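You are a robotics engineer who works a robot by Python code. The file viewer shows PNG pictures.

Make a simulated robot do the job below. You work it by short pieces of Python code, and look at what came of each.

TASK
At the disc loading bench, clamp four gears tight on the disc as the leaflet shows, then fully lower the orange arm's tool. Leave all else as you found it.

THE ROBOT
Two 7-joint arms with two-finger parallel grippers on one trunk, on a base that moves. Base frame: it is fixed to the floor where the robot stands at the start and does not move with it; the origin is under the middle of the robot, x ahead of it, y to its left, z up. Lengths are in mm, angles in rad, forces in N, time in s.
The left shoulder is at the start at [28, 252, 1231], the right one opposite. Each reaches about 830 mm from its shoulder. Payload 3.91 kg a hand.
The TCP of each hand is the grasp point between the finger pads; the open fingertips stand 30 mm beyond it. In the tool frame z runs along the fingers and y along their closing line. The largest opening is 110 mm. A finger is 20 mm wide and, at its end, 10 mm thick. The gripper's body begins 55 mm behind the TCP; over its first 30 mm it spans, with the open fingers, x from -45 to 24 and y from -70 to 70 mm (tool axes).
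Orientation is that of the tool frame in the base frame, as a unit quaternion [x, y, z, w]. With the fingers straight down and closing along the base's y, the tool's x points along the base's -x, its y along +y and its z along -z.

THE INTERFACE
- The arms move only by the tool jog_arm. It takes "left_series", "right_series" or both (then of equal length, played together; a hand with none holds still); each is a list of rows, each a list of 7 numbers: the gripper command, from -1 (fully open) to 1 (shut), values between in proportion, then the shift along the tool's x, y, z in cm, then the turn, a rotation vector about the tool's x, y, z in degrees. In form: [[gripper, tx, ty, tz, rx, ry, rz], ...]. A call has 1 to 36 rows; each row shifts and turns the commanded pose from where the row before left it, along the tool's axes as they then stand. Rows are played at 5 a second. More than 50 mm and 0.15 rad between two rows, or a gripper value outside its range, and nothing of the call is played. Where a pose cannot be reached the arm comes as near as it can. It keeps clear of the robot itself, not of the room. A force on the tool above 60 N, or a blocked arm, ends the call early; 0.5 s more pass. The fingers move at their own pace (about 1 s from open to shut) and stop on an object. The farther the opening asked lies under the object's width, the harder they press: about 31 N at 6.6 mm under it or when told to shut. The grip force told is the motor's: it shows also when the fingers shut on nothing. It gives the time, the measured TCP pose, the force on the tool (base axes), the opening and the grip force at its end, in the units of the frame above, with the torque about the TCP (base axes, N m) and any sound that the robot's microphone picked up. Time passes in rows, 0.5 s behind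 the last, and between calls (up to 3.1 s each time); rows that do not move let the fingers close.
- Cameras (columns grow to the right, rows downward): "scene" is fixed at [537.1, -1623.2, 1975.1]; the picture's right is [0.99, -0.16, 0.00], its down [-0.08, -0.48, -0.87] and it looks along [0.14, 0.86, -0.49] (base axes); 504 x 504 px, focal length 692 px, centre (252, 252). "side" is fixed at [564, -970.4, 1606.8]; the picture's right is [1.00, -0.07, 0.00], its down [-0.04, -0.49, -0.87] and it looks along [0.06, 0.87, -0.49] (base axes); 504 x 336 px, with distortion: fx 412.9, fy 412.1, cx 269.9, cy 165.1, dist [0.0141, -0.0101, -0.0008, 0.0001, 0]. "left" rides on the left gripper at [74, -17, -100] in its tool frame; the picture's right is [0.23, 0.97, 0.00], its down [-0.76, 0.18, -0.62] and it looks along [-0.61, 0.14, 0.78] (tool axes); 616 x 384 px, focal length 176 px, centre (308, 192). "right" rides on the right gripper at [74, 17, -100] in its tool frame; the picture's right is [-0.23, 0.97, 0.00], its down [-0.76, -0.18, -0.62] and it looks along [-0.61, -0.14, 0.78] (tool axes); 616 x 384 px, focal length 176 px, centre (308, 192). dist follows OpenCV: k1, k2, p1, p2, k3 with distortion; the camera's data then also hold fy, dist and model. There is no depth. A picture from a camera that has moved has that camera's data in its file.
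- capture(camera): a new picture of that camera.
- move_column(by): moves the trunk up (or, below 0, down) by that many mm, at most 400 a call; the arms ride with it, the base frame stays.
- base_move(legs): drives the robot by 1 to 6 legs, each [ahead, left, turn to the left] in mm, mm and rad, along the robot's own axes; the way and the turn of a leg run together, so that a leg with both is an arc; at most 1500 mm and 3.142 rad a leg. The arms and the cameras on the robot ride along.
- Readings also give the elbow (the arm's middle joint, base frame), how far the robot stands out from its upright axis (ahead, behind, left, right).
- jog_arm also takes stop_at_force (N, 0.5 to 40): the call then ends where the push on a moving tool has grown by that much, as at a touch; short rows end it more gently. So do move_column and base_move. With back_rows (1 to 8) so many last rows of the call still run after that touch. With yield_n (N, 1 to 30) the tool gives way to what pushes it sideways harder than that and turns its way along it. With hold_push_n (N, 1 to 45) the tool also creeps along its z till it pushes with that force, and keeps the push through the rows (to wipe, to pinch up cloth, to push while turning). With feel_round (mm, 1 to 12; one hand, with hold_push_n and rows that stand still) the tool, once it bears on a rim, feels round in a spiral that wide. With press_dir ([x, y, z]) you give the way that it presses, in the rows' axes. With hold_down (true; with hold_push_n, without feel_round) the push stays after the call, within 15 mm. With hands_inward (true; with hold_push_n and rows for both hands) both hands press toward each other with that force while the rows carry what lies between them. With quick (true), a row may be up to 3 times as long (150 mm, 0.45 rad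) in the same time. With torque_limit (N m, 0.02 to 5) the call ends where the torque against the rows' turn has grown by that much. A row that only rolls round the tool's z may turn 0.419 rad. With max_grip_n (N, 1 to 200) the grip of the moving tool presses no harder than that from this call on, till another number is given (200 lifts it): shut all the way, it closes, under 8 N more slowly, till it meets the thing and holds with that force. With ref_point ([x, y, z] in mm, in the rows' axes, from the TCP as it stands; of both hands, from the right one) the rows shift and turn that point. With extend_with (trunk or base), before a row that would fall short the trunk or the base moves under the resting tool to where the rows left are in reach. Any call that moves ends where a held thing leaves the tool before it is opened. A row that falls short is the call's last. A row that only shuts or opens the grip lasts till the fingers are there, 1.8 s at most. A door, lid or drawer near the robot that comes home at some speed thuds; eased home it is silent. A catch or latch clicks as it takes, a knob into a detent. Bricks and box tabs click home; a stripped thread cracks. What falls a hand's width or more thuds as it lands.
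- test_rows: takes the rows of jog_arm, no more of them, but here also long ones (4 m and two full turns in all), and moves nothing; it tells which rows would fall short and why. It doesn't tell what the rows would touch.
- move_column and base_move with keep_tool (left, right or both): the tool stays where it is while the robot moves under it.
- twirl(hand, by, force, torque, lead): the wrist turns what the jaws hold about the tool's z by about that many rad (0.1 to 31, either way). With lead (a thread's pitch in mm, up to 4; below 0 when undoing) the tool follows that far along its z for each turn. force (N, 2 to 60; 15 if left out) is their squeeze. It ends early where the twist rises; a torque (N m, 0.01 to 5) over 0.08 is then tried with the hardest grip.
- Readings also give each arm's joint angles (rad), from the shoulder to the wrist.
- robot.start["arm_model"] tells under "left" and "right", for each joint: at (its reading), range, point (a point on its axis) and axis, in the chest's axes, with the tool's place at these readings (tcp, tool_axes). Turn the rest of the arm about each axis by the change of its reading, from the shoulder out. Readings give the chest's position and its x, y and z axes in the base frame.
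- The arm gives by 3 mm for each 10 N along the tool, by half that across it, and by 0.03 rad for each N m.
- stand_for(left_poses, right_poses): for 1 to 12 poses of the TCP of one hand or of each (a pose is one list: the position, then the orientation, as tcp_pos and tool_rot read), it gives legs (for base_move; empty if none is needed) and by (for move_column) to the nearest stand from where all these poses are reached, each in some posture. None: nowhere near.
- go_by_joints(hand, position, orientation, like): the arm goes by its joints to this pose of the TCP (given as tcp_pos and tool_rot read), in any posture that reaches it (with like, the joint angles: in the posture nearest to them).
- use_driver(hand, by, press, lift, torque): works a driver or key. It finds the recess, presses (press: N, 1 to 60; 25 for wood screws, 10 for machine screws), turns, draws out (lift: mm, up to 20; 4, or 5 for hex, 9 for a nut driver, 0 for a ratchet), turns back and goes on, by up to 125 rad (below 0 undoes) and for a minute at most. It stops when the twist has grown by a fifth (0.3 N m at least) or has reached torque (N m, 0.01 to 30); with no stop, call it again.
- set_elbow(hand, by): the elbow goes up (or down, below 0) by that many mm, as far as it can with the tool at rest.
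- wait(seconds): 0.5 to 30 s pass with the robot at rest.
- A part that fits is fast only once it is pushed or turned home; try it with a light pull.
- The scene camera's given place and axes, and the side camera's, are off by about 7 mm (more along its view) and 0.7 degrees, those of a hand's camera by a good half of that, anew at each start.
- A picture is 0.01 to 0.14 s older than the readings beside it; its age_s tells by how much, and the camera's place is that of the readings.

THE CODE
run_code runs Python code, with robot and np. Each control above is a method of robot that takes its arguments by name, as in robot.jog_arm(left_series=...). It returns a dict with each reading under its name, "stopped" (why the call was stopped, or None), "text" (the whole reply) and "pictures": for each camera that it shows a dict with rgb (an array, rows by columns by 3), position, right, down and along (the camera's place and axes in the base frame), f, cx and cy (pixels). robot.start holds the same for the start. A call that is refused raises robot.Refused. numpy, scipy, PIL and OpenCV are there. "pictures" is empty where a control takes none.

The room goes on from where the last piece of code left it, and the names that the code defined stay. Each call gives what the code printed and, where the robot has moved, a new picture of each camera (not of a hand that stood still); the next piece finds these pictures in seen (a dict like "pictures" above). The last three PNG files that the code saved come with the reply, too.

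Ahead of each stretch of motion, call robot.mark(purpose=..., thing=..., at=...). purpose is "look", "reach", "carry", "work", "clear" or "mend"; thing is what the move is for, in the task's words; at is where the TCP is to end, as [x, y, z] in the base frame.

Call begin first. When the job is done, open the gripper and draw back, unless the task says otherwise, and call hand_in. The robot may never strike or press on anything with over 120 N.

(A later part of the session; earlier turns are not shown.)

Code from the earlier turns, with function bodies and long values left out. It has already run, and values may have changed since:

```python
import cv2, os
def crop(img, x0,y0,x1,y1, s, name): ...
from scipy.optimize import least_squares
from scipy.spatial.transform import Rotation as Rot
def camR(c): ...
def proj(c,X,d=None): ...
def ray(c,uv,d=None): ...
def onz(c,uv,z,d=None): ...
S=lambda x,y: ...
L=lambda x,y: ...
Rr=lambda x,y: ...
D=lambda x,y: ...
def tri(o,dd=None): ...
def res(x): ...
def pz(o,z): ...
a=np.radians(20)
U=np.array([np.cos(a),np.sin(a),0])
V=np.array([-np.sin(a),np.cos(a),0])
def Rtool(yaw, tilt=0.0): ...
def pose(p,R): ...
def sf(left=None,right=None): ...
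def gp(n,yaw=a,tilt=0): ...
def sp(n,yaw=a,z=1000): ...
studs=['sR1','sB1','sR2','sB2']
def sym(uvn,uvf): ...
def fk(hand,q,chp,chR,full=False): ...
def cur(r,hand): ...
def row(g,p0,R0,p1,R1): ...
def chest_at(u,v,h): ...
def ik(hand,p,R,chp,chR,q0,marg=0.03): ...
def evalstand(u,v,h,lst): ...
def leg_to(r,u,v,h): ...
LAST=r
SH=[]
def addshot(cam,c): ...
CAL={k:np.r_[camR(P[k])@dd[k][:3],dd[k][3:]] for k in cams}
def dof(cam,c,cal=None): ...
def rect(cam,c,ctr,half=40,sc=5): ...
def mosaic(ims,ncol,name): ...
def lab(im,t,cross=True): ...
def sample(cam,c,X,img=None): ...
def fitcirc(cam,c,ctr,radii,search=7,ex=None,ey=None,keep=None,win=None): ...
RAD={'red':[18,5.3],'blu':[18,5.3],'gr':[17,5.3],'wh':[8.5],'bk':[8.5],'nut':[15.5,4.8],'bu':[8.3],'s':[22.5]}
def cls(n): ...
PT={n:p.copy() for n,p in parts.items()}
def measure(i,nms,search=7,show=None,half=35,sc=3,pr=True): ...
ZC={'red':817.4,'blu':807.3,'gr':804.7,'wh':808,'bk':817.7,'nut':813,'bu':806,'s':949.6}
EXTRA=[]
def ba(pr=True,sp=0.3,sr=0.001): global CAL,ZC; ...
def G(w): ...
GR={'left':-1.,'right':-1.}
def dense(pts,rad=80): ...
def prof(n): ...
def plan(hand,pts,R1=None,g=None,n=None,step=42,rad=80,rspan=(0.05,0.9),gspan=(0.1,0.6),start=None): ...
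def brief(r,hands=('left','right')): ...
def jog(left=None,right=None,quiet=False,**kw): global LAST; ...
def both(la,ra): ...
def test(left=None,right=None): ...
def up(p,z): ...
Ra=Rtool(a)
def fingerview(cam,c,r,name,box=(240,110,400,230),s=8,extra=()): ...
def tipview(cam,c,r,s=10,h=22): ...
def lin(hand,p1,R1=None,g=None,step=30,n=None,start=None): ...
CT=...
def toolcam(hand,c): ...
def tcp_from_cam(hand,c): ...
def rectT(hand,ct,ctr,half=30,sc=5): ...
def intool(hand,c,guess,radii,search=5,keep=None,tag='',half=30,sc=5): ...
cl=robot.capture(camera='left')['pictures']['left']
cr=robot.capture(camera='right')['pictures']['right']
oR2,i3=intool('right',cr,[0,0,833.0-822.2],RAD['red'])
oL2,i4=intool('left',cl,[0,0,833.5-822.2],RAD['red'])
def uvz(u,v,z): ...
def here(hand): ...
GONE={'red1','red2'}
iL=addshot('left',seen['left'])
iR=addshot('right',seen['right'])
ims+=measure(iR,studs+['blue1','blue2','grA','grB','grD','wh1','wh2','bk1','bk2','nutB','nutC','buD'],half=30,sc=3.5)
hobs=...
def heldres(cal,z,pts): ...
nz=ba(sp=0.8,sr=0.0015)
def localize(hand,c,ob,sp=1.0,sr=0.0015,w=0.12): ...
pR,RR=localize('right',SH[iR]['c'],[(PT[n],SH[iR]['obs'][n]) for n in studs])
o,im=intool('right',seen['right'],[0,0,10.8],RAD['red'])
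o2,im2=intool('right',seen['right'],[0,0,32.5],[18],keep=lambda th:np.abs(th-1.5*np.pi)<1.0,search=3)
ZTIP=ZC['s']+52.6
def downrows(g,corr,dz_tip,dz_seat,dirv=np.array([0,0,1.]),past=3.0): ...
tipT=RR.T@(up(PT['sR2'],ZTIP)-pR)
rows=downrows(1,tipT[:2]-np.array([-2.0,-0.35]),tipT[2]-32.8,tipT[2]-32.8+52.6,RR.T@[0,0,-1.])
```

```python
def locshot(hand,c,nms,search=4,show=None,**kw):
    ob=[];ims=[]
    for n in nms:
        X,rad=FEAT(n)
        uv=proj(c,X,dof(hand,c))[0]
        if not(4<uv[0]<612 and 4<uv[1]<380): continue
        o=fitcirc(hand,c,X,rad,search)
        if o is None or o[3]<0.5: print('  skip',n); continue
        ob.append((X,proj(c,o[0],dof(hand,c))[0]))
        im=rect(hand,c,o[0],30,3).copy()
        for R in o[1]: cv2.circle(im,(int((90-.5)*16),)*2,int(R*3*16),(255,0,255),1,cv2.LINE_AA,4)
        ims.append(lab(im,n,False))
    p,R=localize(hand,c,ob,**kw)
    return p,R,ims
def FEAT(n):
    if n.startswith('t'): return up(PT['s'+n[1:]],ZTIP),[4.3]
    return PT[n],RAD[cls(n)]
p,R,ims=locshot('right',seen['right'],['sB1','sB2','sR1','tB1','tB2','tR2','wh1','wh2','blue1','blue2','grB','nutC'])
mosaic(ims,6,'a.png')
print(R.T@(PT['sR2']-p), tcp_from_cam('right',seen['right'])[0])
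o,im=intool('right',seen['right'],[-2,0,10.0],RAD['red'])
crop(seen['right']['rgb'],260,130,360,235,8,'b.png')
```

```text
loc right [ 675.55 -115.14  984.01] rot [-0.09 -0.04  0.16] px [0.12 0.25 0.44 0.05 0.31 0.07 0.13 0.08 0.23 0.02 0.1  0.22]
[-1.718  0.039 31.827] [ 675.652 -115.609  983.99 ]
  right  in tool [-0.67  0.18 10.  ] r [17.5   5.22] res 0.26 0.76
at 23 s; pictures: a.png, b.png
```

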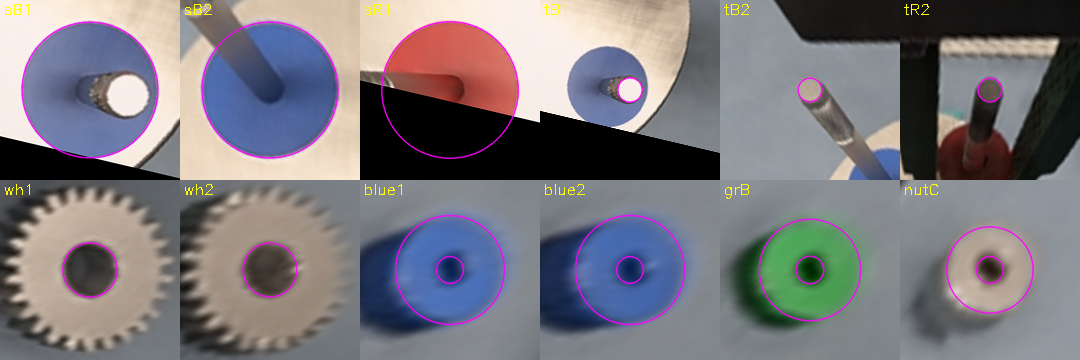

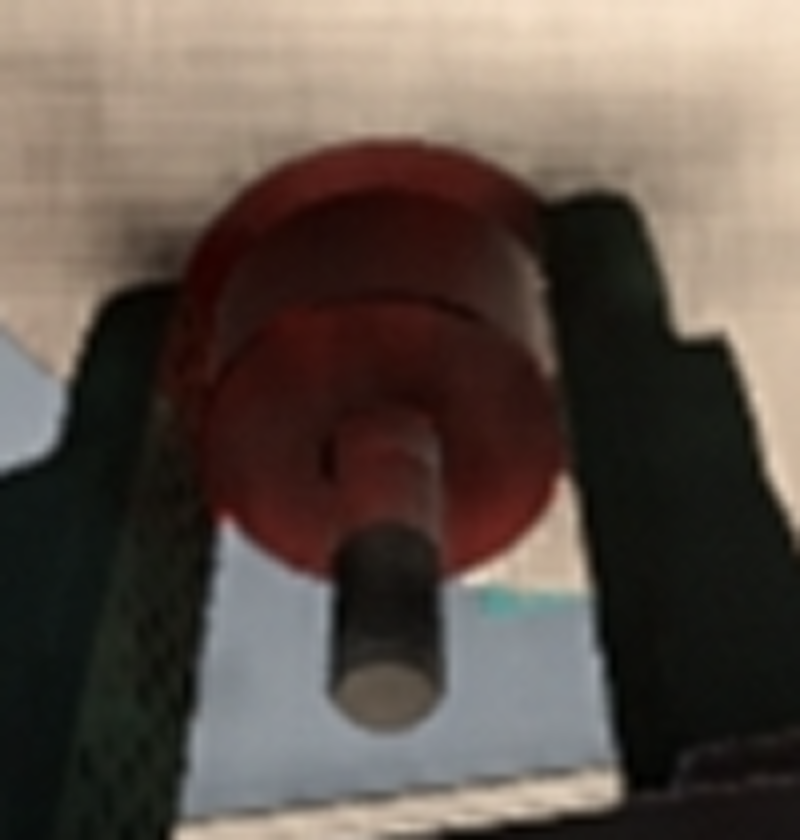

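```python
ZT=800.4
HT={'red':22,'blu':12,'gr':9,'wh':12.3,'bk':22.3,'nut':17.2,'bu':10.4}
DIA={'red':36,'blu':36,'gr':34,'wh':57,'bk':57,'nut':30,'bu':17}
def still(g,n=1): return [[float(g),0,0,0,0,0,0] for _ in range(n)]
def hoverpick(n): return up(PT[n],ZT+HT[cls(n)]+30+32)
def leave_pts(hand,dest,zclear=1052,side=None):
    p=here(hand); side=(-1 if hand=='right' else 1) if side is None else side
    top=up(p,zclear+18); d=np.array(dest)-p; d[2]=0; L=np.linalg.norm(d)
    ctr=np.mean([PT[s_] for s_ in studs],0)
    # stay high till the fingers are clear of the disc
    t=0
    while t<L and np.linalg.norm((p+d/L*t-ctr)[:2])<150: t+=5
    pts=[top,up(p+d/L*t,zclear+10)]
    if L-t>60: pts.append(up(dest,dest[2]+min(70,0.35*(L-t))))
    else: pts.append(up(dest,zclear-30))
    return pts+[np.array(dest)]
def chk(hand,rows,start=None):
    p,R=cur(LAST,hand) if start is None else start; out=[]
    for x in rows:
        p=p+R@np.array(x[1:4])*10; R=R@Rot.from_rotvec(np.radians(x[4:7])).as_matrix(); out.append([p@U,p@V,p[2]])
    print(hand,np.round(out).astype(int).tolist())
GR['right']=G(52)
tL=up(PT['sR1'],1060)
l,rr=both(dict(pts=[tL],R1=Ra),dict(pts=leave_pts('right',hoverpick('blue1')),R1=Ra,g=G(54),rad=45))
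l=still(1)+l; rr=still(G(52))+rr
chk('left',l); chk('right',rr)
if test(l,rr):
    robot.mark(purpose="reach",thing="blue spacer",at=up(PT['blue1'],832).tolist())
    r=jog(l,rr)
```

```text
left [[547, -71, 1072], [546, -76, 1072], [544, -85, 1071], [542, -98, 1070], [540, -110, 1070], [538, -122, 1069], [536, -134, 1068], [534, -147, 1067], [532, -159, 1066], [530, -171, 1066], [528, -183, 1065], [526, -196, 1064], [524, -208, 1063], [522, -220, 1062], [520, -232, 1062], [518, -245, 1061], [517, -253, 1060], [516, -257, 1060]]
right [[594, -340, 983], [594, -340, 1000], [594, -340, 1032], [598, -362, 1064], [604, -402, 1065], [611, -442, 1059], [617, -481, 1049], [623, -520, 1036], [630, -559, 1024], [636, -598, 1012], [642, -636, 1000], [648, -675, 988], [655, -714, 976], [661, -752, 964], [667, -790, 949], [670, -812, 915], [671, -813, 888], [671, -813, 874]]
test: every row is in reach
t 27.6 stopped None
  left [ 570.3  -67.1 1061.8] rot [-0.34 -0.06  0.15] F [0.0, 0.8, -0.4] M [0.04, 0.03, 0.03] w 34.8 gf 30.9 q [ 2.44  0.6  -1.61  1.98 -1.21  1.6  -1.76] elb [ 386.  182. 1229.]
  right [ 906.7 -533.1  874.9] rot [-0.11 -0.02  0.15] F [-0.3, -0.1, 0.0] M [-0.03, 0.01, 0.0] w 53.5 gf 0.0 q [ 1.96  0.97 -1.6   1.31 -1.6   1.46 -2.8 ] elb [ 653. -706. 1104.]
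  > left joints allow a turn about the tool's z of: [1.222, -4.887]
  > right joints allow a turn about the tool's z of: [5.76, -0.175]
at 28 s; pictures: scene, right, left, side
```

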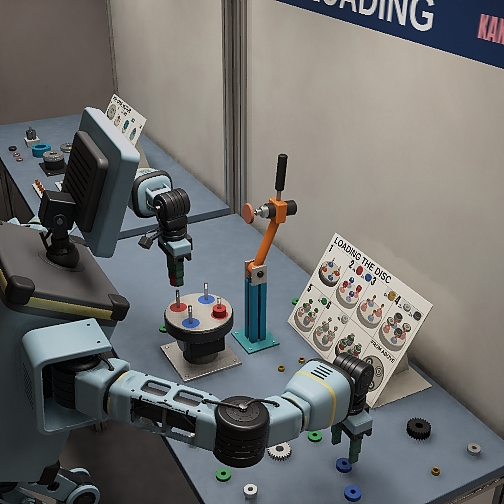

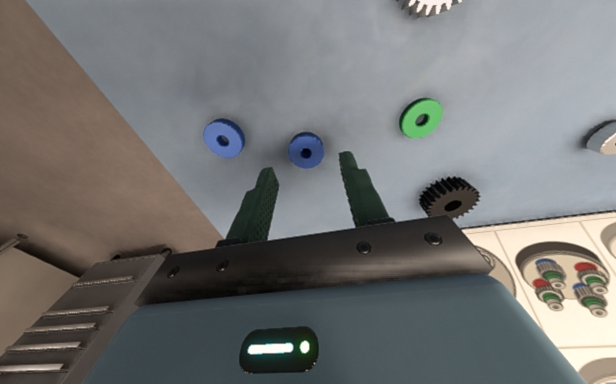

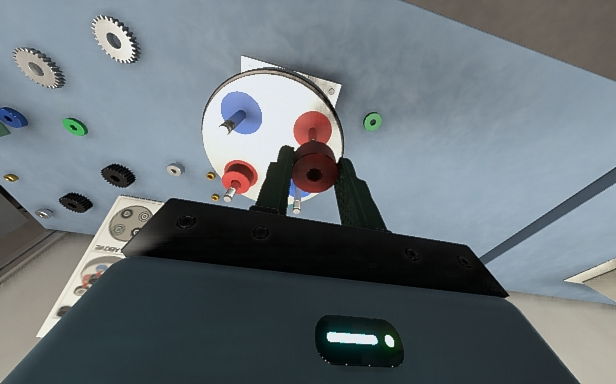

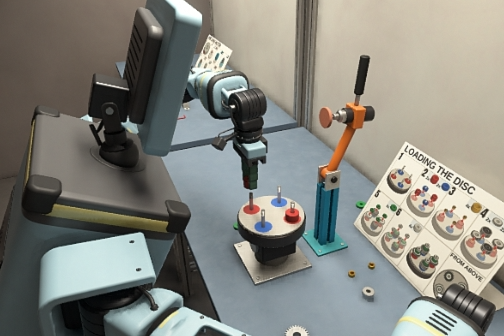

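```python
def loc2(hand,c,nms,search=4):
    """localize with the TCP reading as a second prior"""
    c=dict(c); pc,Rc=tcp_from_cam(hand,c); pr_,_=cur(LAST,hand)
    c['position']=np.array(c['position'])+0.5*(pr_-pc)
    return locshot(hand,c,nms,search,sp=0.7)
pL,RL,ims=loc2('left',seen['left'],['sR1','sB1','tB1','tR2','tB2','wh1','wh2','grC','grB','bk1','nutC'])
o,im=intool('left',seen['left'],[0,0,12.3],RAD['red'],sc=3)
o2,im2=intool('left',seen['left'],[o[0],0,34],[17.9],keep=lambda th:np.abs(th-1.5*np.pi)<1.0,search=3,sc=3)
print('tip',RL.T@(up(PT['sR1'],ZTIP)-pL))
pR,RR,ims2=loc2('right',seen['right'],['blue1','blue2','grB','bk1'])
b=RR.T@(PT['blue1']-pR); print(b)
o3,im3=intool('right',seen['right'],b,RAD['blu'],sc=3)
mosaic(ims+[im,im2]+ims2+[im3],6,'a.png')
crop(seen['right']['rgb'],490,210,616,340,8,'b.png')
```

```text
loc left [ 571.36  -65.91 1062.18] rot [-0.37  0.02  0.07] px [0.12 0.11 0.04 0.14 0.18 0.13 0.08 0.16 0.07 0.04 0.08]
  left  in tool [-0.17  0.32 12.3 ] r [16.99  5.91] res 0.2 0.92
  left  in tool [ 0.16  0.31 34.  ] r [17.24] res 0.1 1.0
tip [-1.627  0.913 57.391]
  loc right [ 908.43 -532.64  876.75] rot [-0.13 -0.02  0.22] px [0.2  0.18 0.18 0.12]
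[ 0.707 -1.976 64.482]
  right  in tool [ 0.5  -2.03 64.48] r [17.68  5.48] res 0.19 0.99
at 28 s; pictures: a.png, b.png
```

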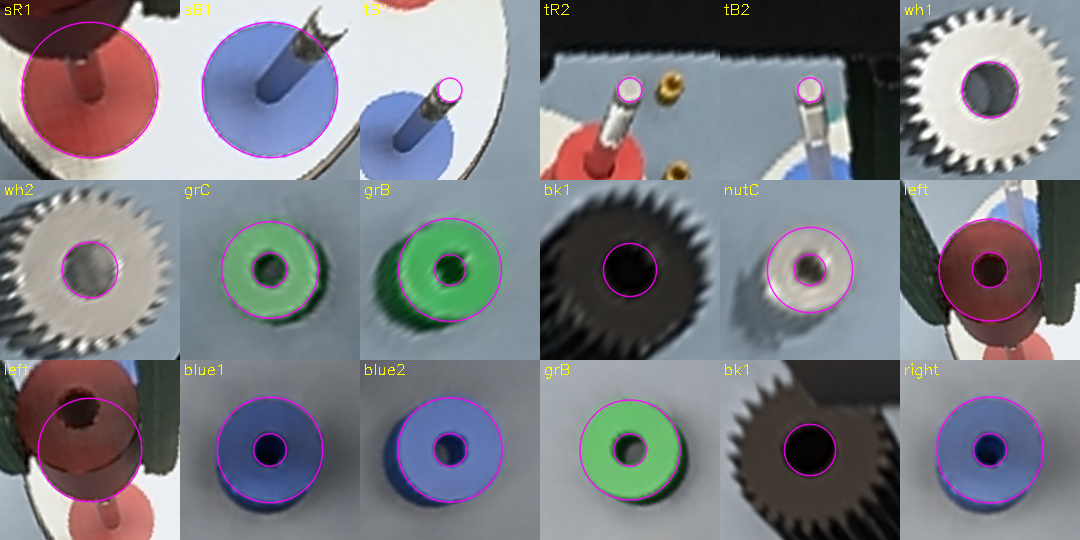

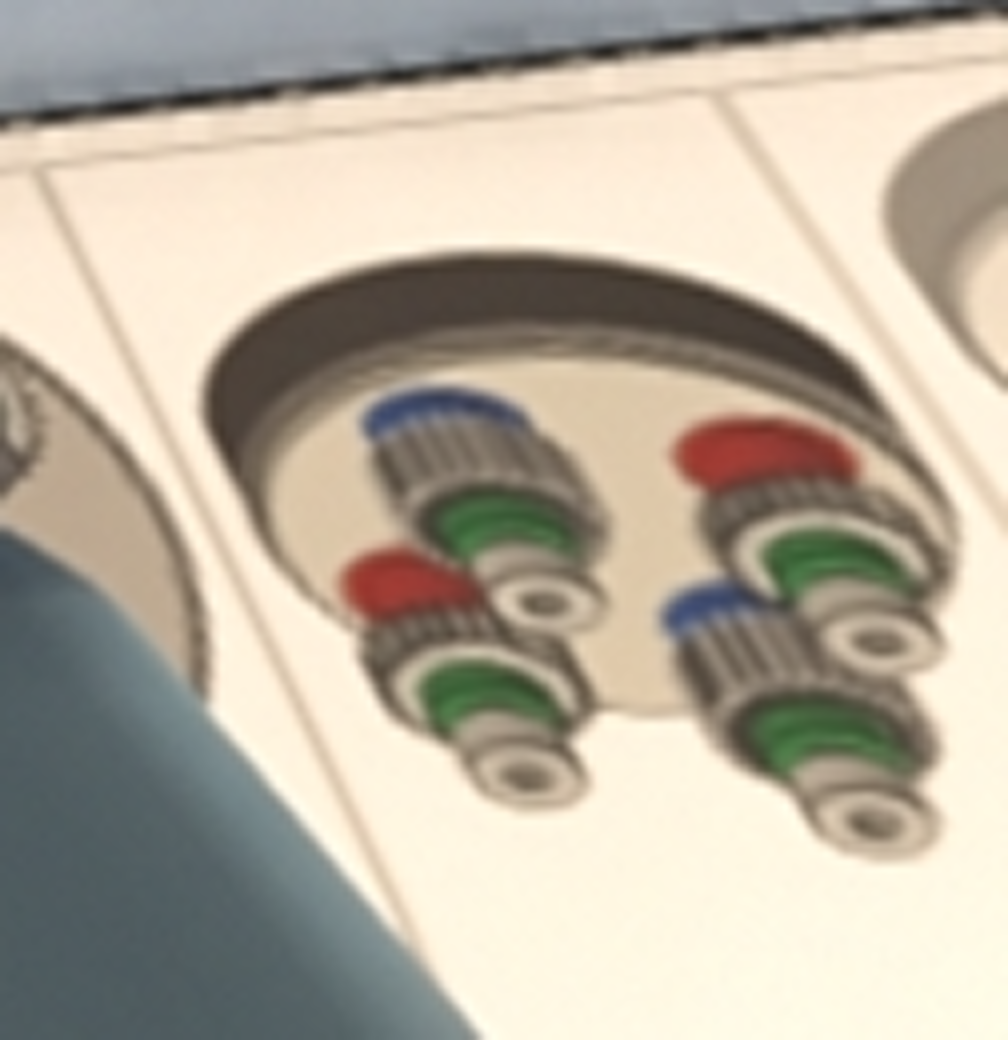

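```python
def pickrows(hand,b,R,n,g,clear=1.8,nrows=None,step=16):
    """b: top centre of the part in the tool frame"""
    h=HT[cls(n)]; dv=R.T@[0,0,-1.]
    d=np.array(b)+dv*h-np.array([0,0,30+clear])
    m=nrows or max(3,int(np.ceil(d[2]/step))+1); f=np.diff(np.r_[0,prof(m)]); g0=GR[hand]
    fx=np.diff(np.r_[0,np.minimum(1,prof(m)*1.6)])
    lat=d-dv*d[2]/dv[2]
    return [[float(g0+(g-g0)*min(1,(i+1)/max(1,m-1))),*map(float,(dv*d[2]/dv[2]*f[i]+lat*fx[i])/10),0,0,0] for i in range(m)]
tipT=RL.T@(up(PT['sR1'],ZTIP)-pL)
l=downrows(1,tipT[:2]-np.array([-0.95,0.45]),tipT[2]-35.6,tipT[2]-35.6+52.6,RL.T@[0,0,-1.])
rr=pickrows('right',o3,RR,'blue1',G(48),nrows=len(l)-3); rr+=still(rr[-1][0],len(l)-len(rr))
print(len(l),np.sum(l,0),np.sum(rr,0))
robot.mark(purpose="carry",thing="red spacer",at=up(PT['sR1'],987).tolist())
r=jog(l,rr,stop_at_force=7)
```

```text
22 [22.    -0.087  0.092  7.739  0.     0.     0.   ] [ 1.873  0.049 -0.201  4.468  0.     0.     0.   ]
t 33.0 stopped stopped in row 22 (left hand): the force on the tool changed by as much as was asked; the commanded pose now lies on the row's line, as far along as the tool got
  left [571.4 -64.9 987.4] rot [-0.34 -0.06  0.15] F [0.8, -0.4, 0.2] M [0.0, -0.02, 0.02] w 34.8 gf 31.5 q [ 2.32  0.61 -1.7   2.05 -1.37  1.49 -1.73] elb [ 397.  192. 1194.]
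  right [ 907.7 -537.3  829.5] rot [0.   0.   0.04] F [-0.2, 1.2, -0.6] M [0.01, -0.04, 0.01] w 48.4 gf 0.0 q [ 1.88  0.95 -1.61  1.26 -1.61  1.37 -2.82] elb [ 654. -702. 1084.]
  > left joints allow a turn about the tool's z of: [1.222, -5.061]
  > right joints allow a turn about the tool's z of: [5.76, -0.175]
  > stopped in row 22 (left hand): the force on the tool changed by as much as was asked; the commanded pose now lies on the row's line, as far along as the tool got
at 33 s; pictures: scene, right, left, side
```

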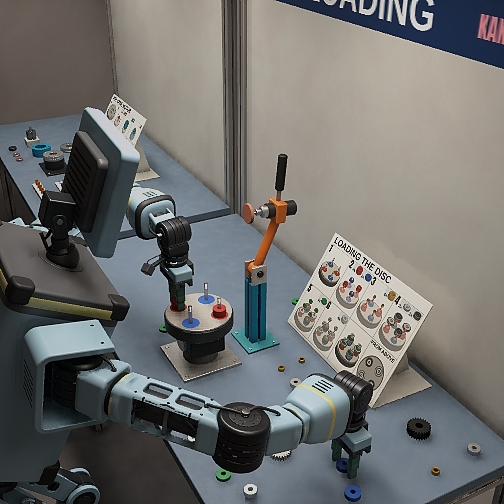

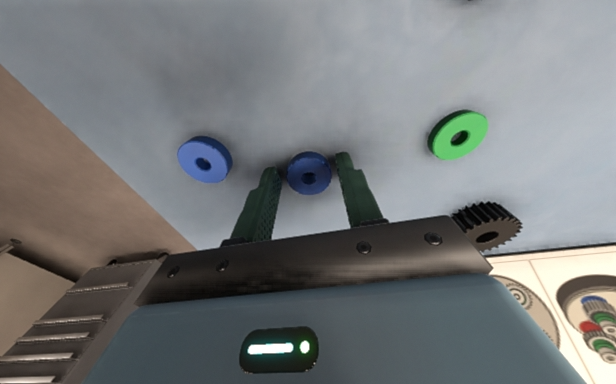

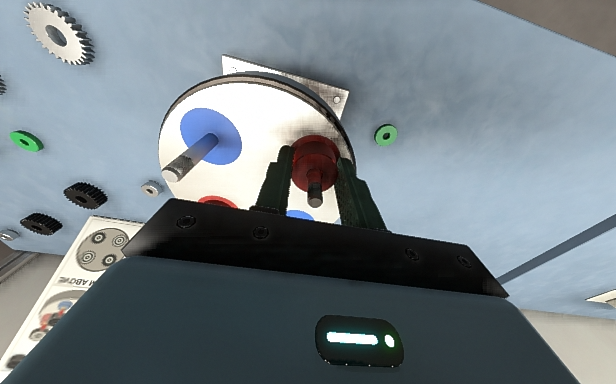

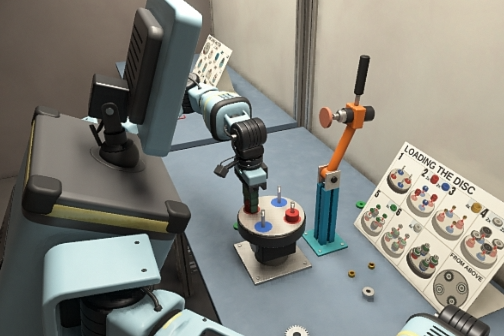

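```python
pR,RR,ims=loc2('right',seen['right'],['blue1','blue2','grB','bk1'])
b=RR.T@(PT['blue1']-pR); print(b, tcp_from_cam('right',seen['right'])[0])
o3,im3=intool('right',seen['right'],b,RAD['blu'],sc=3)
pL,RL,ims=loc2('left',seen['left'],['sB1','tB1','tR1','wh1','grC','grB','bk1','nutC']); print(RL.T@(PT['sR1']-pL))
ZH={'right':o3[2]}
GR['left']=G(52)
pl=here('left'); PARKL=uvz(440,-20,1080)
l=still(G(52))+plan('left',[up(pl,1075),PARKL],R1=Ra,rad=45)
rr=still(1,len(l))
chk('left',l)
if test(l,rr):
    robot.mark(purpose="clear",thing="red spacer",at=PARKL.tolist())
    r=jog(l,rr)
```

```text
loc right [ 909.6  -535.53  831.29] rot [-0.11  0.03  0.07] px [0.29 0.2  0.47 0.55]
[ 0.818  1.021 19.022] [ 910.087 -534.995  831.543]
  right  in tool [ 0.56  0.96 19.02] r [17.41  5.99] res 0.19 0.96
  loc left [571.67 -65.3  986.97] rot [-0.3  -0.    0.07] px [0.28 0.15 0.03 0.05 0.07 0.06 0.11 0.07]
[-1.041  0.277 34.785]
left [[515, -256, 987], [515, -256, 1003], [515, -256, 1034], [510, -241, 1068], [499, -205, 1076], [487, -168, 1077], [475, -131, 1078], [463, -94, 1078], [452, -57, 1079], [444, -32, 1080], [440, -20, 1080]]
test: every row is in reach
t 35.9 stopped None
  left [ 419.2  133.1 1079.3] rot [0.09 0.13 0.04] F [-0.2, 0.0, 0.0] M [0.02, -0.01, 0.0] w 51.7 gf 0.1 q [ 2.5   1.37 -1.53  2.24 -1.2   1.88 -2.22] elb [ 162.  266. 1166.]
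  right [ 907.7 -537.3  829.5] rot [0.   0.   0.04] F [-0.1, -0.9, 0.0] M [0.0, 0.0, 0.01] w 34.5 gf 30.5 q [ 1.88  0.95 -1.61  1.26 -1.61  1.36 -2.83] elb [ 656. -701. 1083.]
  > left joints allow a turn about the tool's z of: [0.698, -5.236]
  > right joints allow a turn about the tool's z of: [5.76, -0.175]
at 36 s; pictures: scene, right, left, side
```

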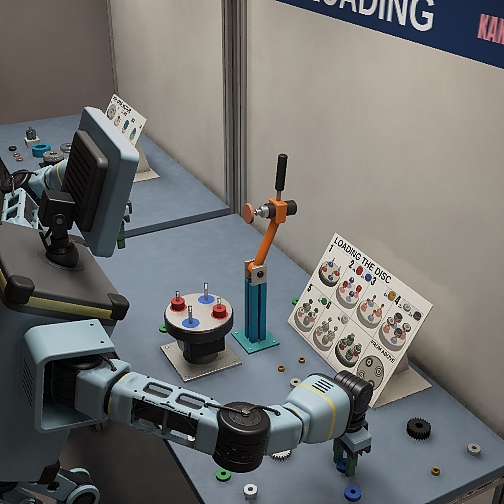

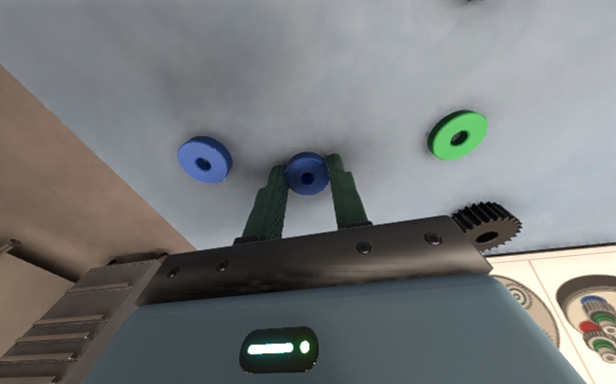

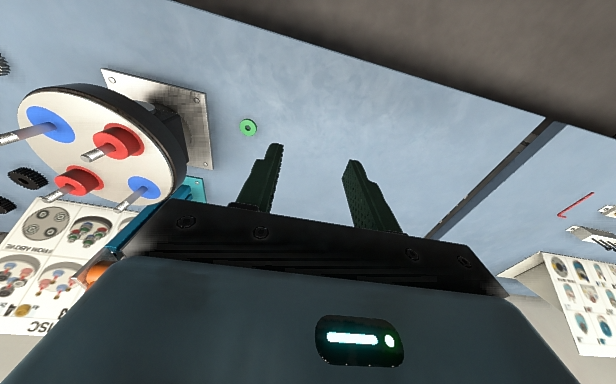

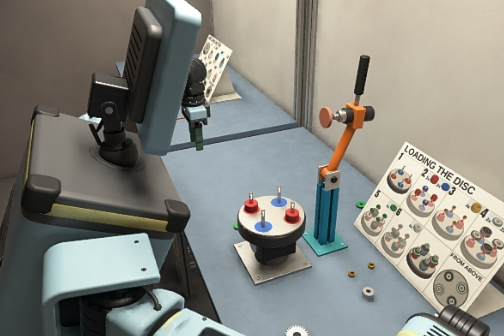

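```python
DC=np.mean([PT[s_] for s_ in studs],0)
def carry_pts(hand,stud,zh=1057,off=(0,0),R1=None,p=None):
    p=here(hand) if p is None else p; R1=Ra if R1 is None else R1
    t=up(PT[stud],zh)-R1@np.r_[off,0]
    d=p-t; d[2]=0; L=np.linalg.norm(d); k=0
    while k<L and np.linalg.norm((t+d/L*k-DC)[:2])<165: k+=5
    if L-k<60: return [up(p,zh+10),t]
    return [up(p,p[2]+min(130,max(80,zh-p[2]-0.55*(L-k)))),up(t+d/L*k,zh+10),t]
STACK={s_:0. for s_ in studs}; STACK['sR1']=STACK['sR2']=22
GONE|={'blue1'}
def visible(hand,c,X,rmin=0):
    """not hidden by the hand or by what it holds (rough)"""
    uv=proj(c,X,dof(hand,c))[0]
    if not(8<uv[0]<608 and 6<uv[1]<380): return False
    if (X-c['position'])@c['along']<30: return False
    if hand=='right':
        poly=[(128,300),(160,240),(215,232),(255,160),(285,140),(345,143),(378,205),(460,205),(500,262),(616,280),(616,384),(0,384),(0,290)]
    else:
        poly=[(100,240),(130,195),(165,190),(245,190),(275,135),(335,130),(365,155),(400,220),(475,235),(520,290),(616,330),(616,384),(0,384),(0,330)]
    return cv2.pointPolygonTest(np.array(poly,'f4'),(float(uv[0]),float(uv[1])),True)<-rmin
def feats(hand,c,maxd=420):
    out=[]
    for n in PT:
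        if n in GONE or cls(n) in('bu',): continue
        if n in studs and STACK[n]>0: continue
        if np.linalg.norm((PT[n]-c['position'])[:2])>maxd: continue
        if n not in studs:
            # hidden by the disc?
            p=c['position']; X=PT[n]
            if p[2]>ZC['s'] and min(np.linalg.norm((p+(X-p)*(z-p[2])/(X[2]-p[2])-DC)[:2]) for z in(ZC['s'],925,880))<112: continue
        if visible(hand,c,PT[n],3): out.append(n)
    for s_ in studs:
        if s_ not in NUTON and visible(hand,c,up(PT[s_],ZTIP),2): out.append('t'+s_[1:])
    return out
NUTON=set()
def hovermeasure(hand,n,stud,zt,rb=None,name='a.png',extra=[],drop=[]):
    c=robot.capture(camera=hand)['pictures'][hand]
    fs=[f for f in feats(hand,c)+extra if f not in drop]; print(fs)
    p,R,ims=loc2(hand,c,fs)
    o,im=intool(hand,c,[0,0,zt],RAD[cls(n)],sc=3); ims.append(im)
    tip=R.T@(up(PT[stud],ZTIP)-p); print('  tip in tool',tip.round(2))
    mosaic(ims,6,name)
    return o,tip,R,c
rr=plan('right',carry_pts('right','sB2',off=(0.5,0)),R1=Ra,rad=90)
chk('right',rr)
if test(right=rr):
    robot.mark(purpose="carry",thing="blue spacer",at=up(PT['sB2'],983).tolist())
    r=jog(right=rr)
    o,tip,R,c=hovermeasure('right','blue1','sB2',19.0)
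```

```text
right [[669, -815, 846], [669, -810, 877], [666, -788, 911], [662, -755, 934], [657, -719, 951], [652, -682, 967], [648, -645, 983], [643, -608, 999], [638, -571, 1015], [633, -534, 1031], [629, -497, 1045], [624, -458, 1055], [619, -418, 1061], [614, -378, 1063], [608, -338, 1061], [603, -298, 1059], [600, -271, 1058], [598, -257, 1057]]
test: every row is in reach
t 39.8 stopped None
  right [ 649.5  -38.2 1056.7] rot [0.   0.   0.04] F [-0.5, -1.1, 0.0] M [0.01, -0.01, -0.02] w 34.5 gf 31.3 q [ 2.27 -0.19 -1.46  1.03 -1.42  1.74 -1.9 ] elb [ 627. -341. 1193.]
  > right joints allow a turn about the tool's z of: [3.142, -1.047]
['nutA', 'nutC', 'wh1', 'grC', 'sB1', 'sB2', 'tR1', 'tB1', 'tR2']
  loc right [ 651.12  -37.61 1058.09] rot [-0.08  0.01  0.13] px [0.02 0.13 0.06 0.11 0.14 0.12 0.02 0.23 0.07]
  right  in tool [ 0.57 -0.31 19.  ] r [17.23  5.99] res 0.18 0.85
  tip in tool [ 1.23  0.67 53.31]
at 40 s; pictures: scene, right, side, a.png
```

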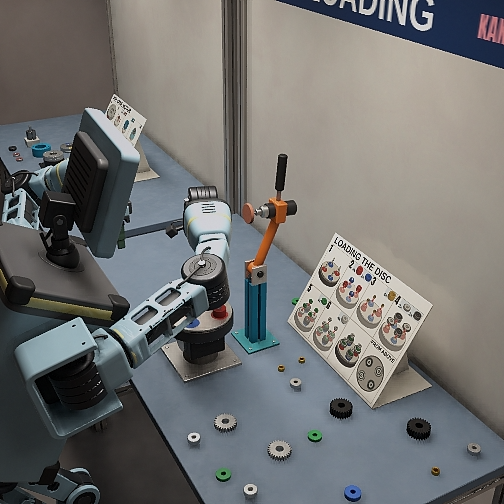

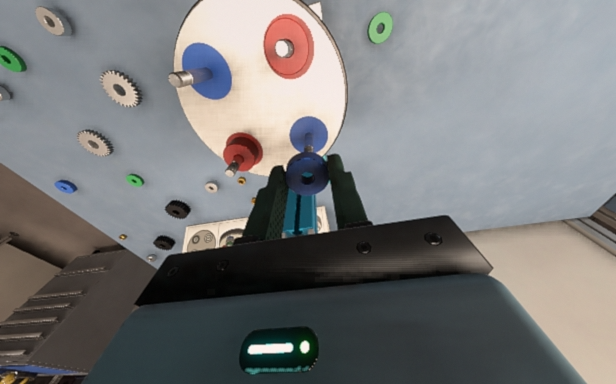

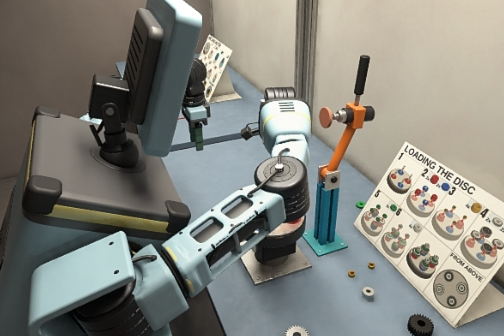

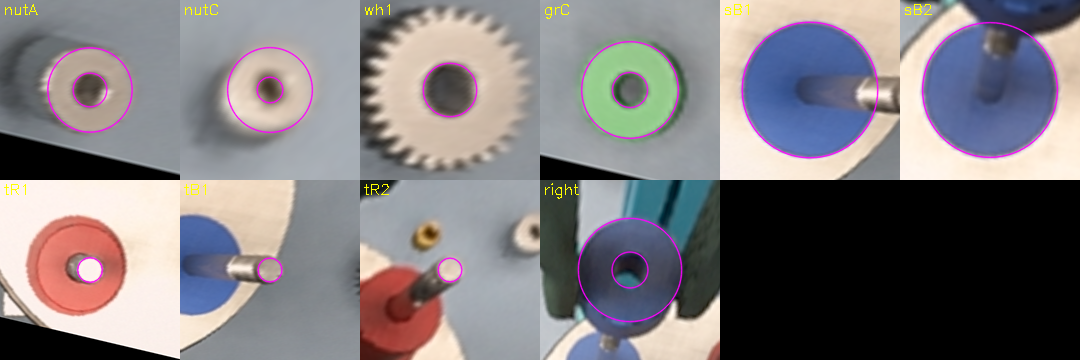

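```python
def insert(hand,n,stud,o,tip,R,f=7,base=None,**kw):
    h=HT[cls(n)]; zb=o[2]+h; base=STACK[stud] if base is None else base
    dzt=tip[2]-zb; dzs=dzt+52.6-base
    rows=downrows(GR[hand],tip[:2]-o[:2],dzt,dzs,R.T@[0,0,-1.])
    zexp=ZC['s']+base+zb
    robot.mark(purpose="carry",thing=NAME[cls(n)],at=up(PT[stud],zexp).tolist())
    r=jog(**{hand:rows},stop_at_force=f,**kw)
    c=robot.capture(camera=hand)['pictures'][hand]
    z=(here(hand)[2]+tcp_from_cam(hand,c)[0][2])/2
    print('  z',round(z,1),'expected',round(zexp,1),'rows',len(rows))
    return abs(z-zexp)<2.8,c
NAME={'red':'red spacer','blu':'blue spacer','bu':'brass bush','wh':'white gear','bk':'black gear','gr':'green washer','nut':'knurled nut'}
def OPEN(n): return G(DIA[cls(n)]+16)
def leave_to(hand,n_from,n_to,yaw=0.,dest=None,zclear=1045):
    g=OPEN(n_from); GR[hand]=g
    dest=hoverpick(n_to) if dest is None else dest
    rows=still(g)+plan(hand,leave_pts(hand,dest,zclear),R1=Rtool(a+yaw),g=G(DIA[cls(n_to)]+18),rad=45,rspan=(0.2,0.85),gspan=(0.3,0.7))
    chk(hand,rows)
    if not test(**{hand:rows}): return None
    robot.mark(purpose="reach",thing=NAME[cls(n_to)],at=up(PT[n_to],832).tolist())
    return jog(**{hand:rows})
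def pickmeasure(hand,n,name='a.png',search=5):
    c=robot.capture(camera=hand)['pictures'][hand]
    fs=[f for f in feats(hand,c,260) if f!=n and not f.startswith('t')]+[n]; print(fs)
    p,R,ims=loc2(hand,c,fs)
    b=R.T@(up(PT[n],ZT+HT[cls(n)])-p); o,im=intool(hand,c,b,RAD[cls(n)],sc=3,search=search); ims.append(im)
    print('  model',b.round(2)); mosaic(ims,6,name)
    return o,R
ok,c=insert('right','blue1','sB2',o,tip,R)
crop(c['rgb'],250,120,370,240,6,'b.png')
if ok:
    STACK['sB2']=12
    if leave_to('right','blue1','blue2',-0.3): o,R=pickmeasure('right','blue2')
```

```text
t 44.5 stopped None
  right [649.1 -36.8 981. ] rot [0.   0.   0.04] F [-0.5, 0.3, 5.2] M [-0.07, 0.04, 0.03] w 34.5 gf 30.8 q [ 2.14 -0.17 -1.55  1.1  -1.5   1.61 -1.86] elb [ 639. -346. 1154.]
  > right joints allow a turn about the tool's z of: [4.887, -1.047]
  z 981.3 expected 983.2 rows 22
right [[597, -257, 981], [597, -257, 997], [597, -257, 1029], [599, -281, 1059], [602, -320, 1060], [604, -360, 1059], [607, -400, 1057], [610, -440, 1053], [613, -479, 1046], [615, -518, 1036], [618, -556, 1026], [621, -595, 1017], [623, -634, 1007], [626, -673, 998], [629, -711, 988], [631, -750, 979], [634, -789, 969], [637, -828, 959], [639, -865, 947], [641, -887, 914], [641, -888, 888], [641, -888, 874]]
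test: every row is in reach
t 50.0 stopped None
  right [ 906.  -615.2  871.1] rot [  0.11   0.02 -17.25] F [0.5, 0.4, 0.0] M [0.02, 0.03, 0.0] w 53.7 gf 0.1 q [ 1.91  1.1  -1.56  1.26 -1.6   1.44 -2.67] elb [ 626. -740. 1101.]
  > right joints allow a turn about the tool's z of: [5.585, -0.349]
['grB', 'blue2']
  loc right [ 907.34 -615.07  872.26] rot [  0.22   0.01 -17.19] px [0.06 0.04]
  right  in tool [ 1.63 -0.51 59.86] r [17.69  5.65] res 0.2 1.0
  model [ 1.61 -0.51 59.86]
at 50 s; pictures: scene, right, side, b.png, a.png
```

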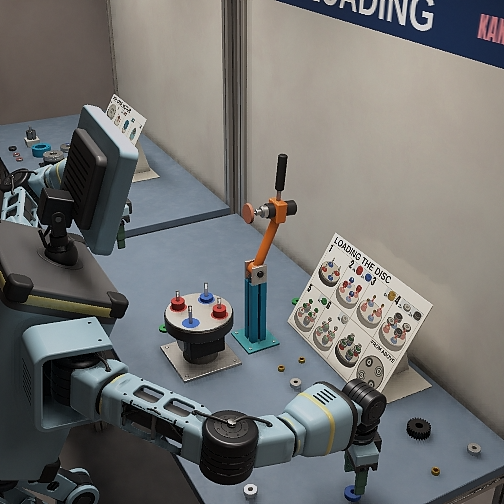

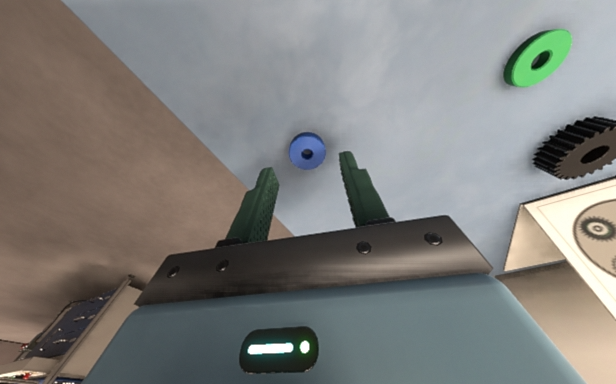

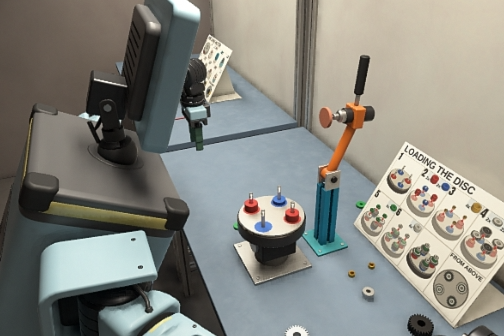

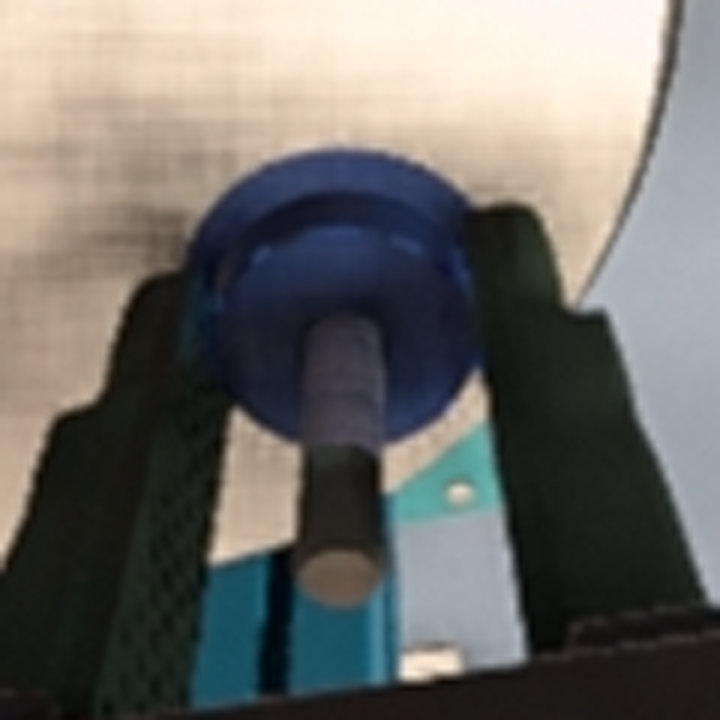

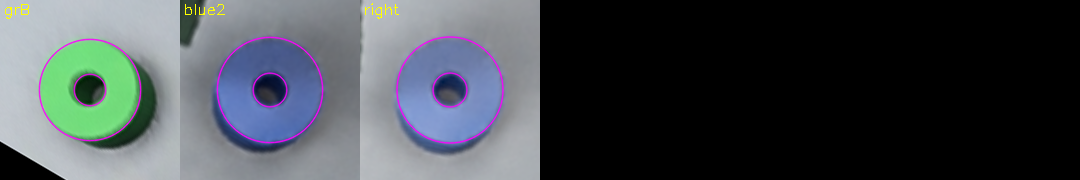

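```python
def grasp(hand,n,o,R,clear=1.8,name='b.png',**kw):
    rows=pickrows(hand,o,R,n,G(DIA[cls(n)]+11),clear=clear); rows+=still(G(DIA[cls(n)]+4))+still(1)
    robot.mark(purpose="reach",thing=NAME[cls(n)],at=up(PT[n],ZT+30+clear).tolist())
    r=jog(**{hand:rows},**kw); GONE.add(n)
    c=robot.capture(camera=hand)['pictures'][hand]; h=HT[cls(n)]
    zs=[here(hand)[2],tcp_from_cam(hand,c)[0][2]]
    fs=[f for f in feats(hand,c,200) if not f.startswith('t')]; ims=[]
    zl=np.mean(zs)
    if len(fs)>=2:
        p,Rr_,ims=loc2(hand,c,fs); zl=p[2]
    z=(zl+(ZT+30+clear))/2; z=max(z,ZT+29.7)
    zt=z-ZT-h; print('  z readings',np.round(zs,1),'loc',round(zl,1),'planned',ZT+30+clear,'-> top in tool',round(zt,1))
    oo,im=intool(hand,c,[0,0,zt],RAD[cls(n)],sc=3); mosaic(ims+[im],max(3,len(ims)+1),name)
    w=r[hand+'_width']; good=DIA[cls(n)]-4.5<w<DIA[cls(n)]+1.5
    return good,oo
def carry(hand,n,stud,oo,yaw=0.,zh=None,**kw):
    zh=ZTIP+oo[2]+HT[cls(n)]+19 if zh is None else zh; R1=Rtool(a+yaw)
    rows=plan(hand,carry_pts(hand,stud,zh,off=oo[:2],R1=R1),R1=R1,rad=90,rspan=(0.12,0.85))
    chk(hand,rows)
    if not test(**{hand:rows}): return None
    robot.mark(purpose="carry",thing=NAME[cls(n)],at=up(PT[stud],ZC['s']+STACK[stud]+oo[2]+HT[cls(n)]).tolist())
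    r=jog(**{hand:rows})
    return hovermeasure(hand,n,stud,oo[2],**kw)
good,oo=grasp('right','blue2',o,R)
if good: o,tip,R,c=carry('right','blue2','sB1',oo)
```

```text
t 52.1 stopped None
  right [ 904.9 -614.4  830.9] rot [  0.     0.   -17.02] F [0.2, -0.2, 1.2] M [0.02, -0.03, -0.01] w 34.0 gf 30.7 q [ 1.84  1.09 -1.55  1.25 -1.61  1.37 -2.67] elb [ 629. -737. 1084.]
  > right joints allow a turn about the tool's z of: [5.585, -0.349]
  z readings [830.9 831.7] loc 831.3 planned 832.1999999999999 -> top in tool 19.4
  right  in tool [ 0.34 -0.23 19.35] r [17.35  5.69] res 0.23 0.94
right [[640, -887, 847], [639, -882, 878], [634, -859, 910], [626, -826, 932], [618, -790, 946], [610, -753, 960], [601, -716, 973], [593, -679, 987], [585, -642, 1000], [576, -606, 1014], [568, -569, 1027], [560, -532, 1040], [551, -494, 1050], [542, -455, 1057], [533, -416, 1059], [524, -377, 1058], [519, -351, 1056], [516, -338, 1055]]
test: every row is in reach
t 56.2 stopped None
  right [ 602.6 -141.4 1056.6] rot [-0.07 -0.25 -0.19] F [-0.2, -0.2, -0.5] M [0.03, -0.03, 0.01] w 34.0 gf 31.2 q [ 2.27  0.13 -1.43  1.66 -1.35  1.72 -1.57] elb [ 676. -436. 1193.]
  > right joints allow a turn about the tool's z of: [4.887, -1.396]
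['nutA', 'grA', 'wh1', 'wh2', 'sB1', 'tR1']
  loc right [ 604.52 -141.78 1057.25] rot [-0.13 -0.14 -0.19] px [0.1  0.13 0.12 0.12 0.16 0.06]
  right  in tool [ 0.53 -0.25 19.35] r [17.07  6.03] res 0.1 0.85
  tip in tool [ 4.35  1.51 52.46]
at 56 s; pictures: scene, right, side, b.png, a.png
```

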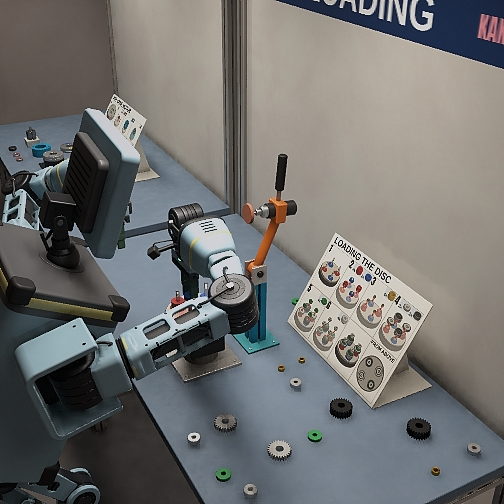

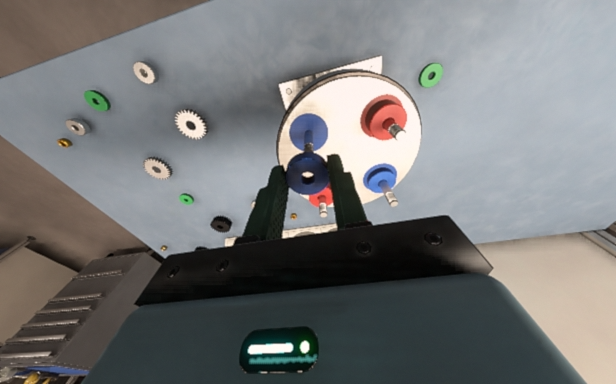

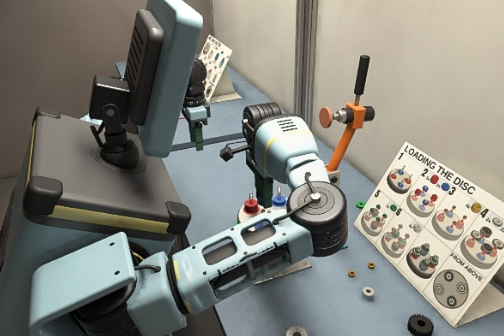

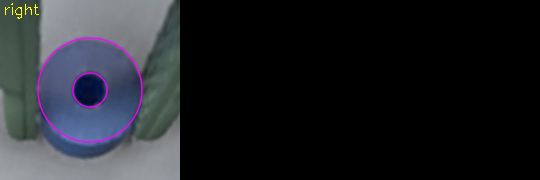

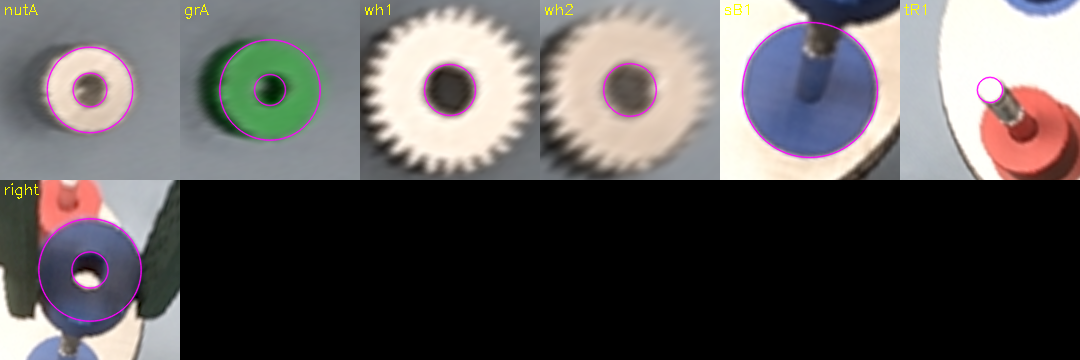

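```python
ok,c=insert('right','blue2','sB1',o,tip,R)
crop(c['rgb'],250,120,370,240,6,'b.png')
if ok:
    STACK['sB1']=12
    if leave_to('right','blue2','buD',0.): o,R=pickmeasure('right','buD')
```

```text
t 59.1 stopped stopped in row 12 (right hand): the force on the tool changed by as much as was asked; the commanded pose now lies on the row's line, as far along as the tool got
  right [ 598.2 -142.5 1018.4] rot [-0.13 -0.6  -0.19] F [2.1, 1.1, 0.3] M [0.03, -0.07, 0.01] w 34.0 gf 30.9 q [ 2.22  0.14 -1.47  1.72 -1.41  1.67 -1.54] elb [ 678. -437. 1173.]
  > right joints allow a turn about the tool's z of: [4.887, -1.396]
  > stopped in row 12 (right hand): the force on the tool changed by as much as was asked; the commanded pose now lies on the row's line, as far along as the tool got
  z 1018.3 expected 983.5 rows 22
at 59 s; pictures: scene, right, side, b.png
```

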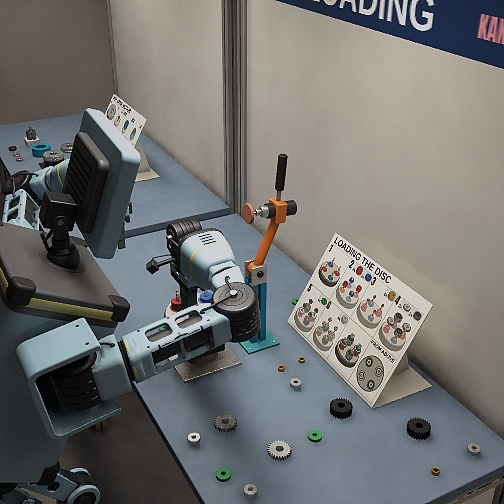

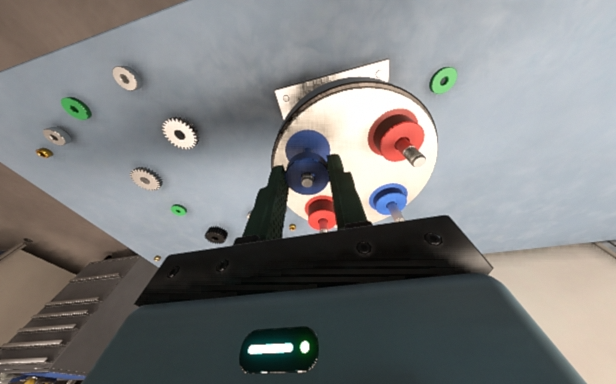

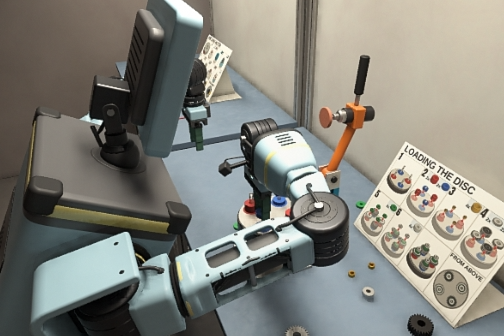

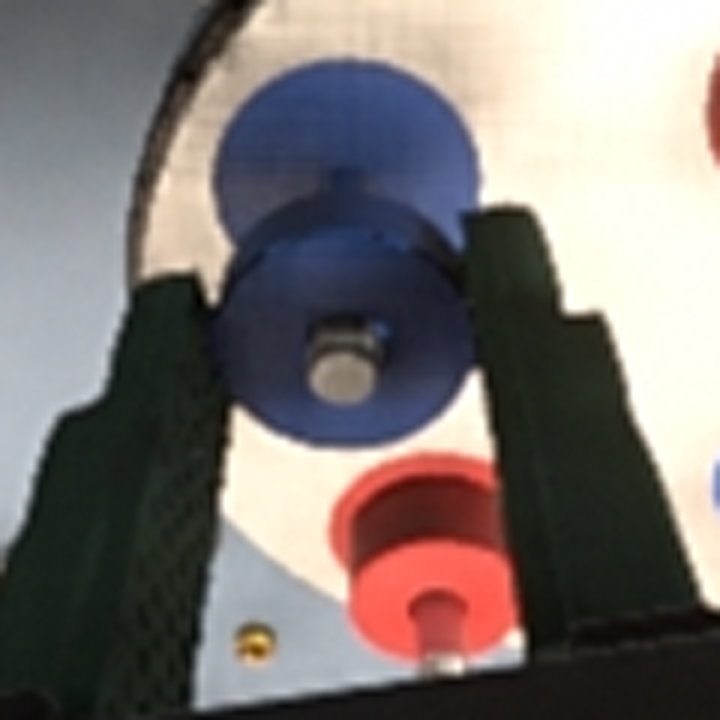

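```python
p,R,ims=loc2('right',c,['nutA','grA','wh1','wh2','tR1','tB1','grC'])
print(R.T@(up(PT['sB1'],ZTIP)-p),R.T@(PT['sB1']-p))
F=np.array(LAST['right_wrist_force']); Ft=R.T@F; print(Ft)
oo2,im=intool('right',c,[0,0,19.35],RAD['blu'],sc=3)
mosaic(ims+[im],4,'a.png')
```

```text
loc right [ 599.6  -141.48 1018.9 ] rot [-0.02 -0.52 -0.26] px [0.06 0.22 0.12 0.08 0.21 0.17 0.18]
[-0.141 -0.546 14.123] [ 0.304 -0.365 66.721]
[-2.351  0.325 -0.281]
  right  in tool [ 1.1  -0.27 19.35] r [17.52  5.58] res 0.2 0.74
at 59 s; pictures: a.png
```

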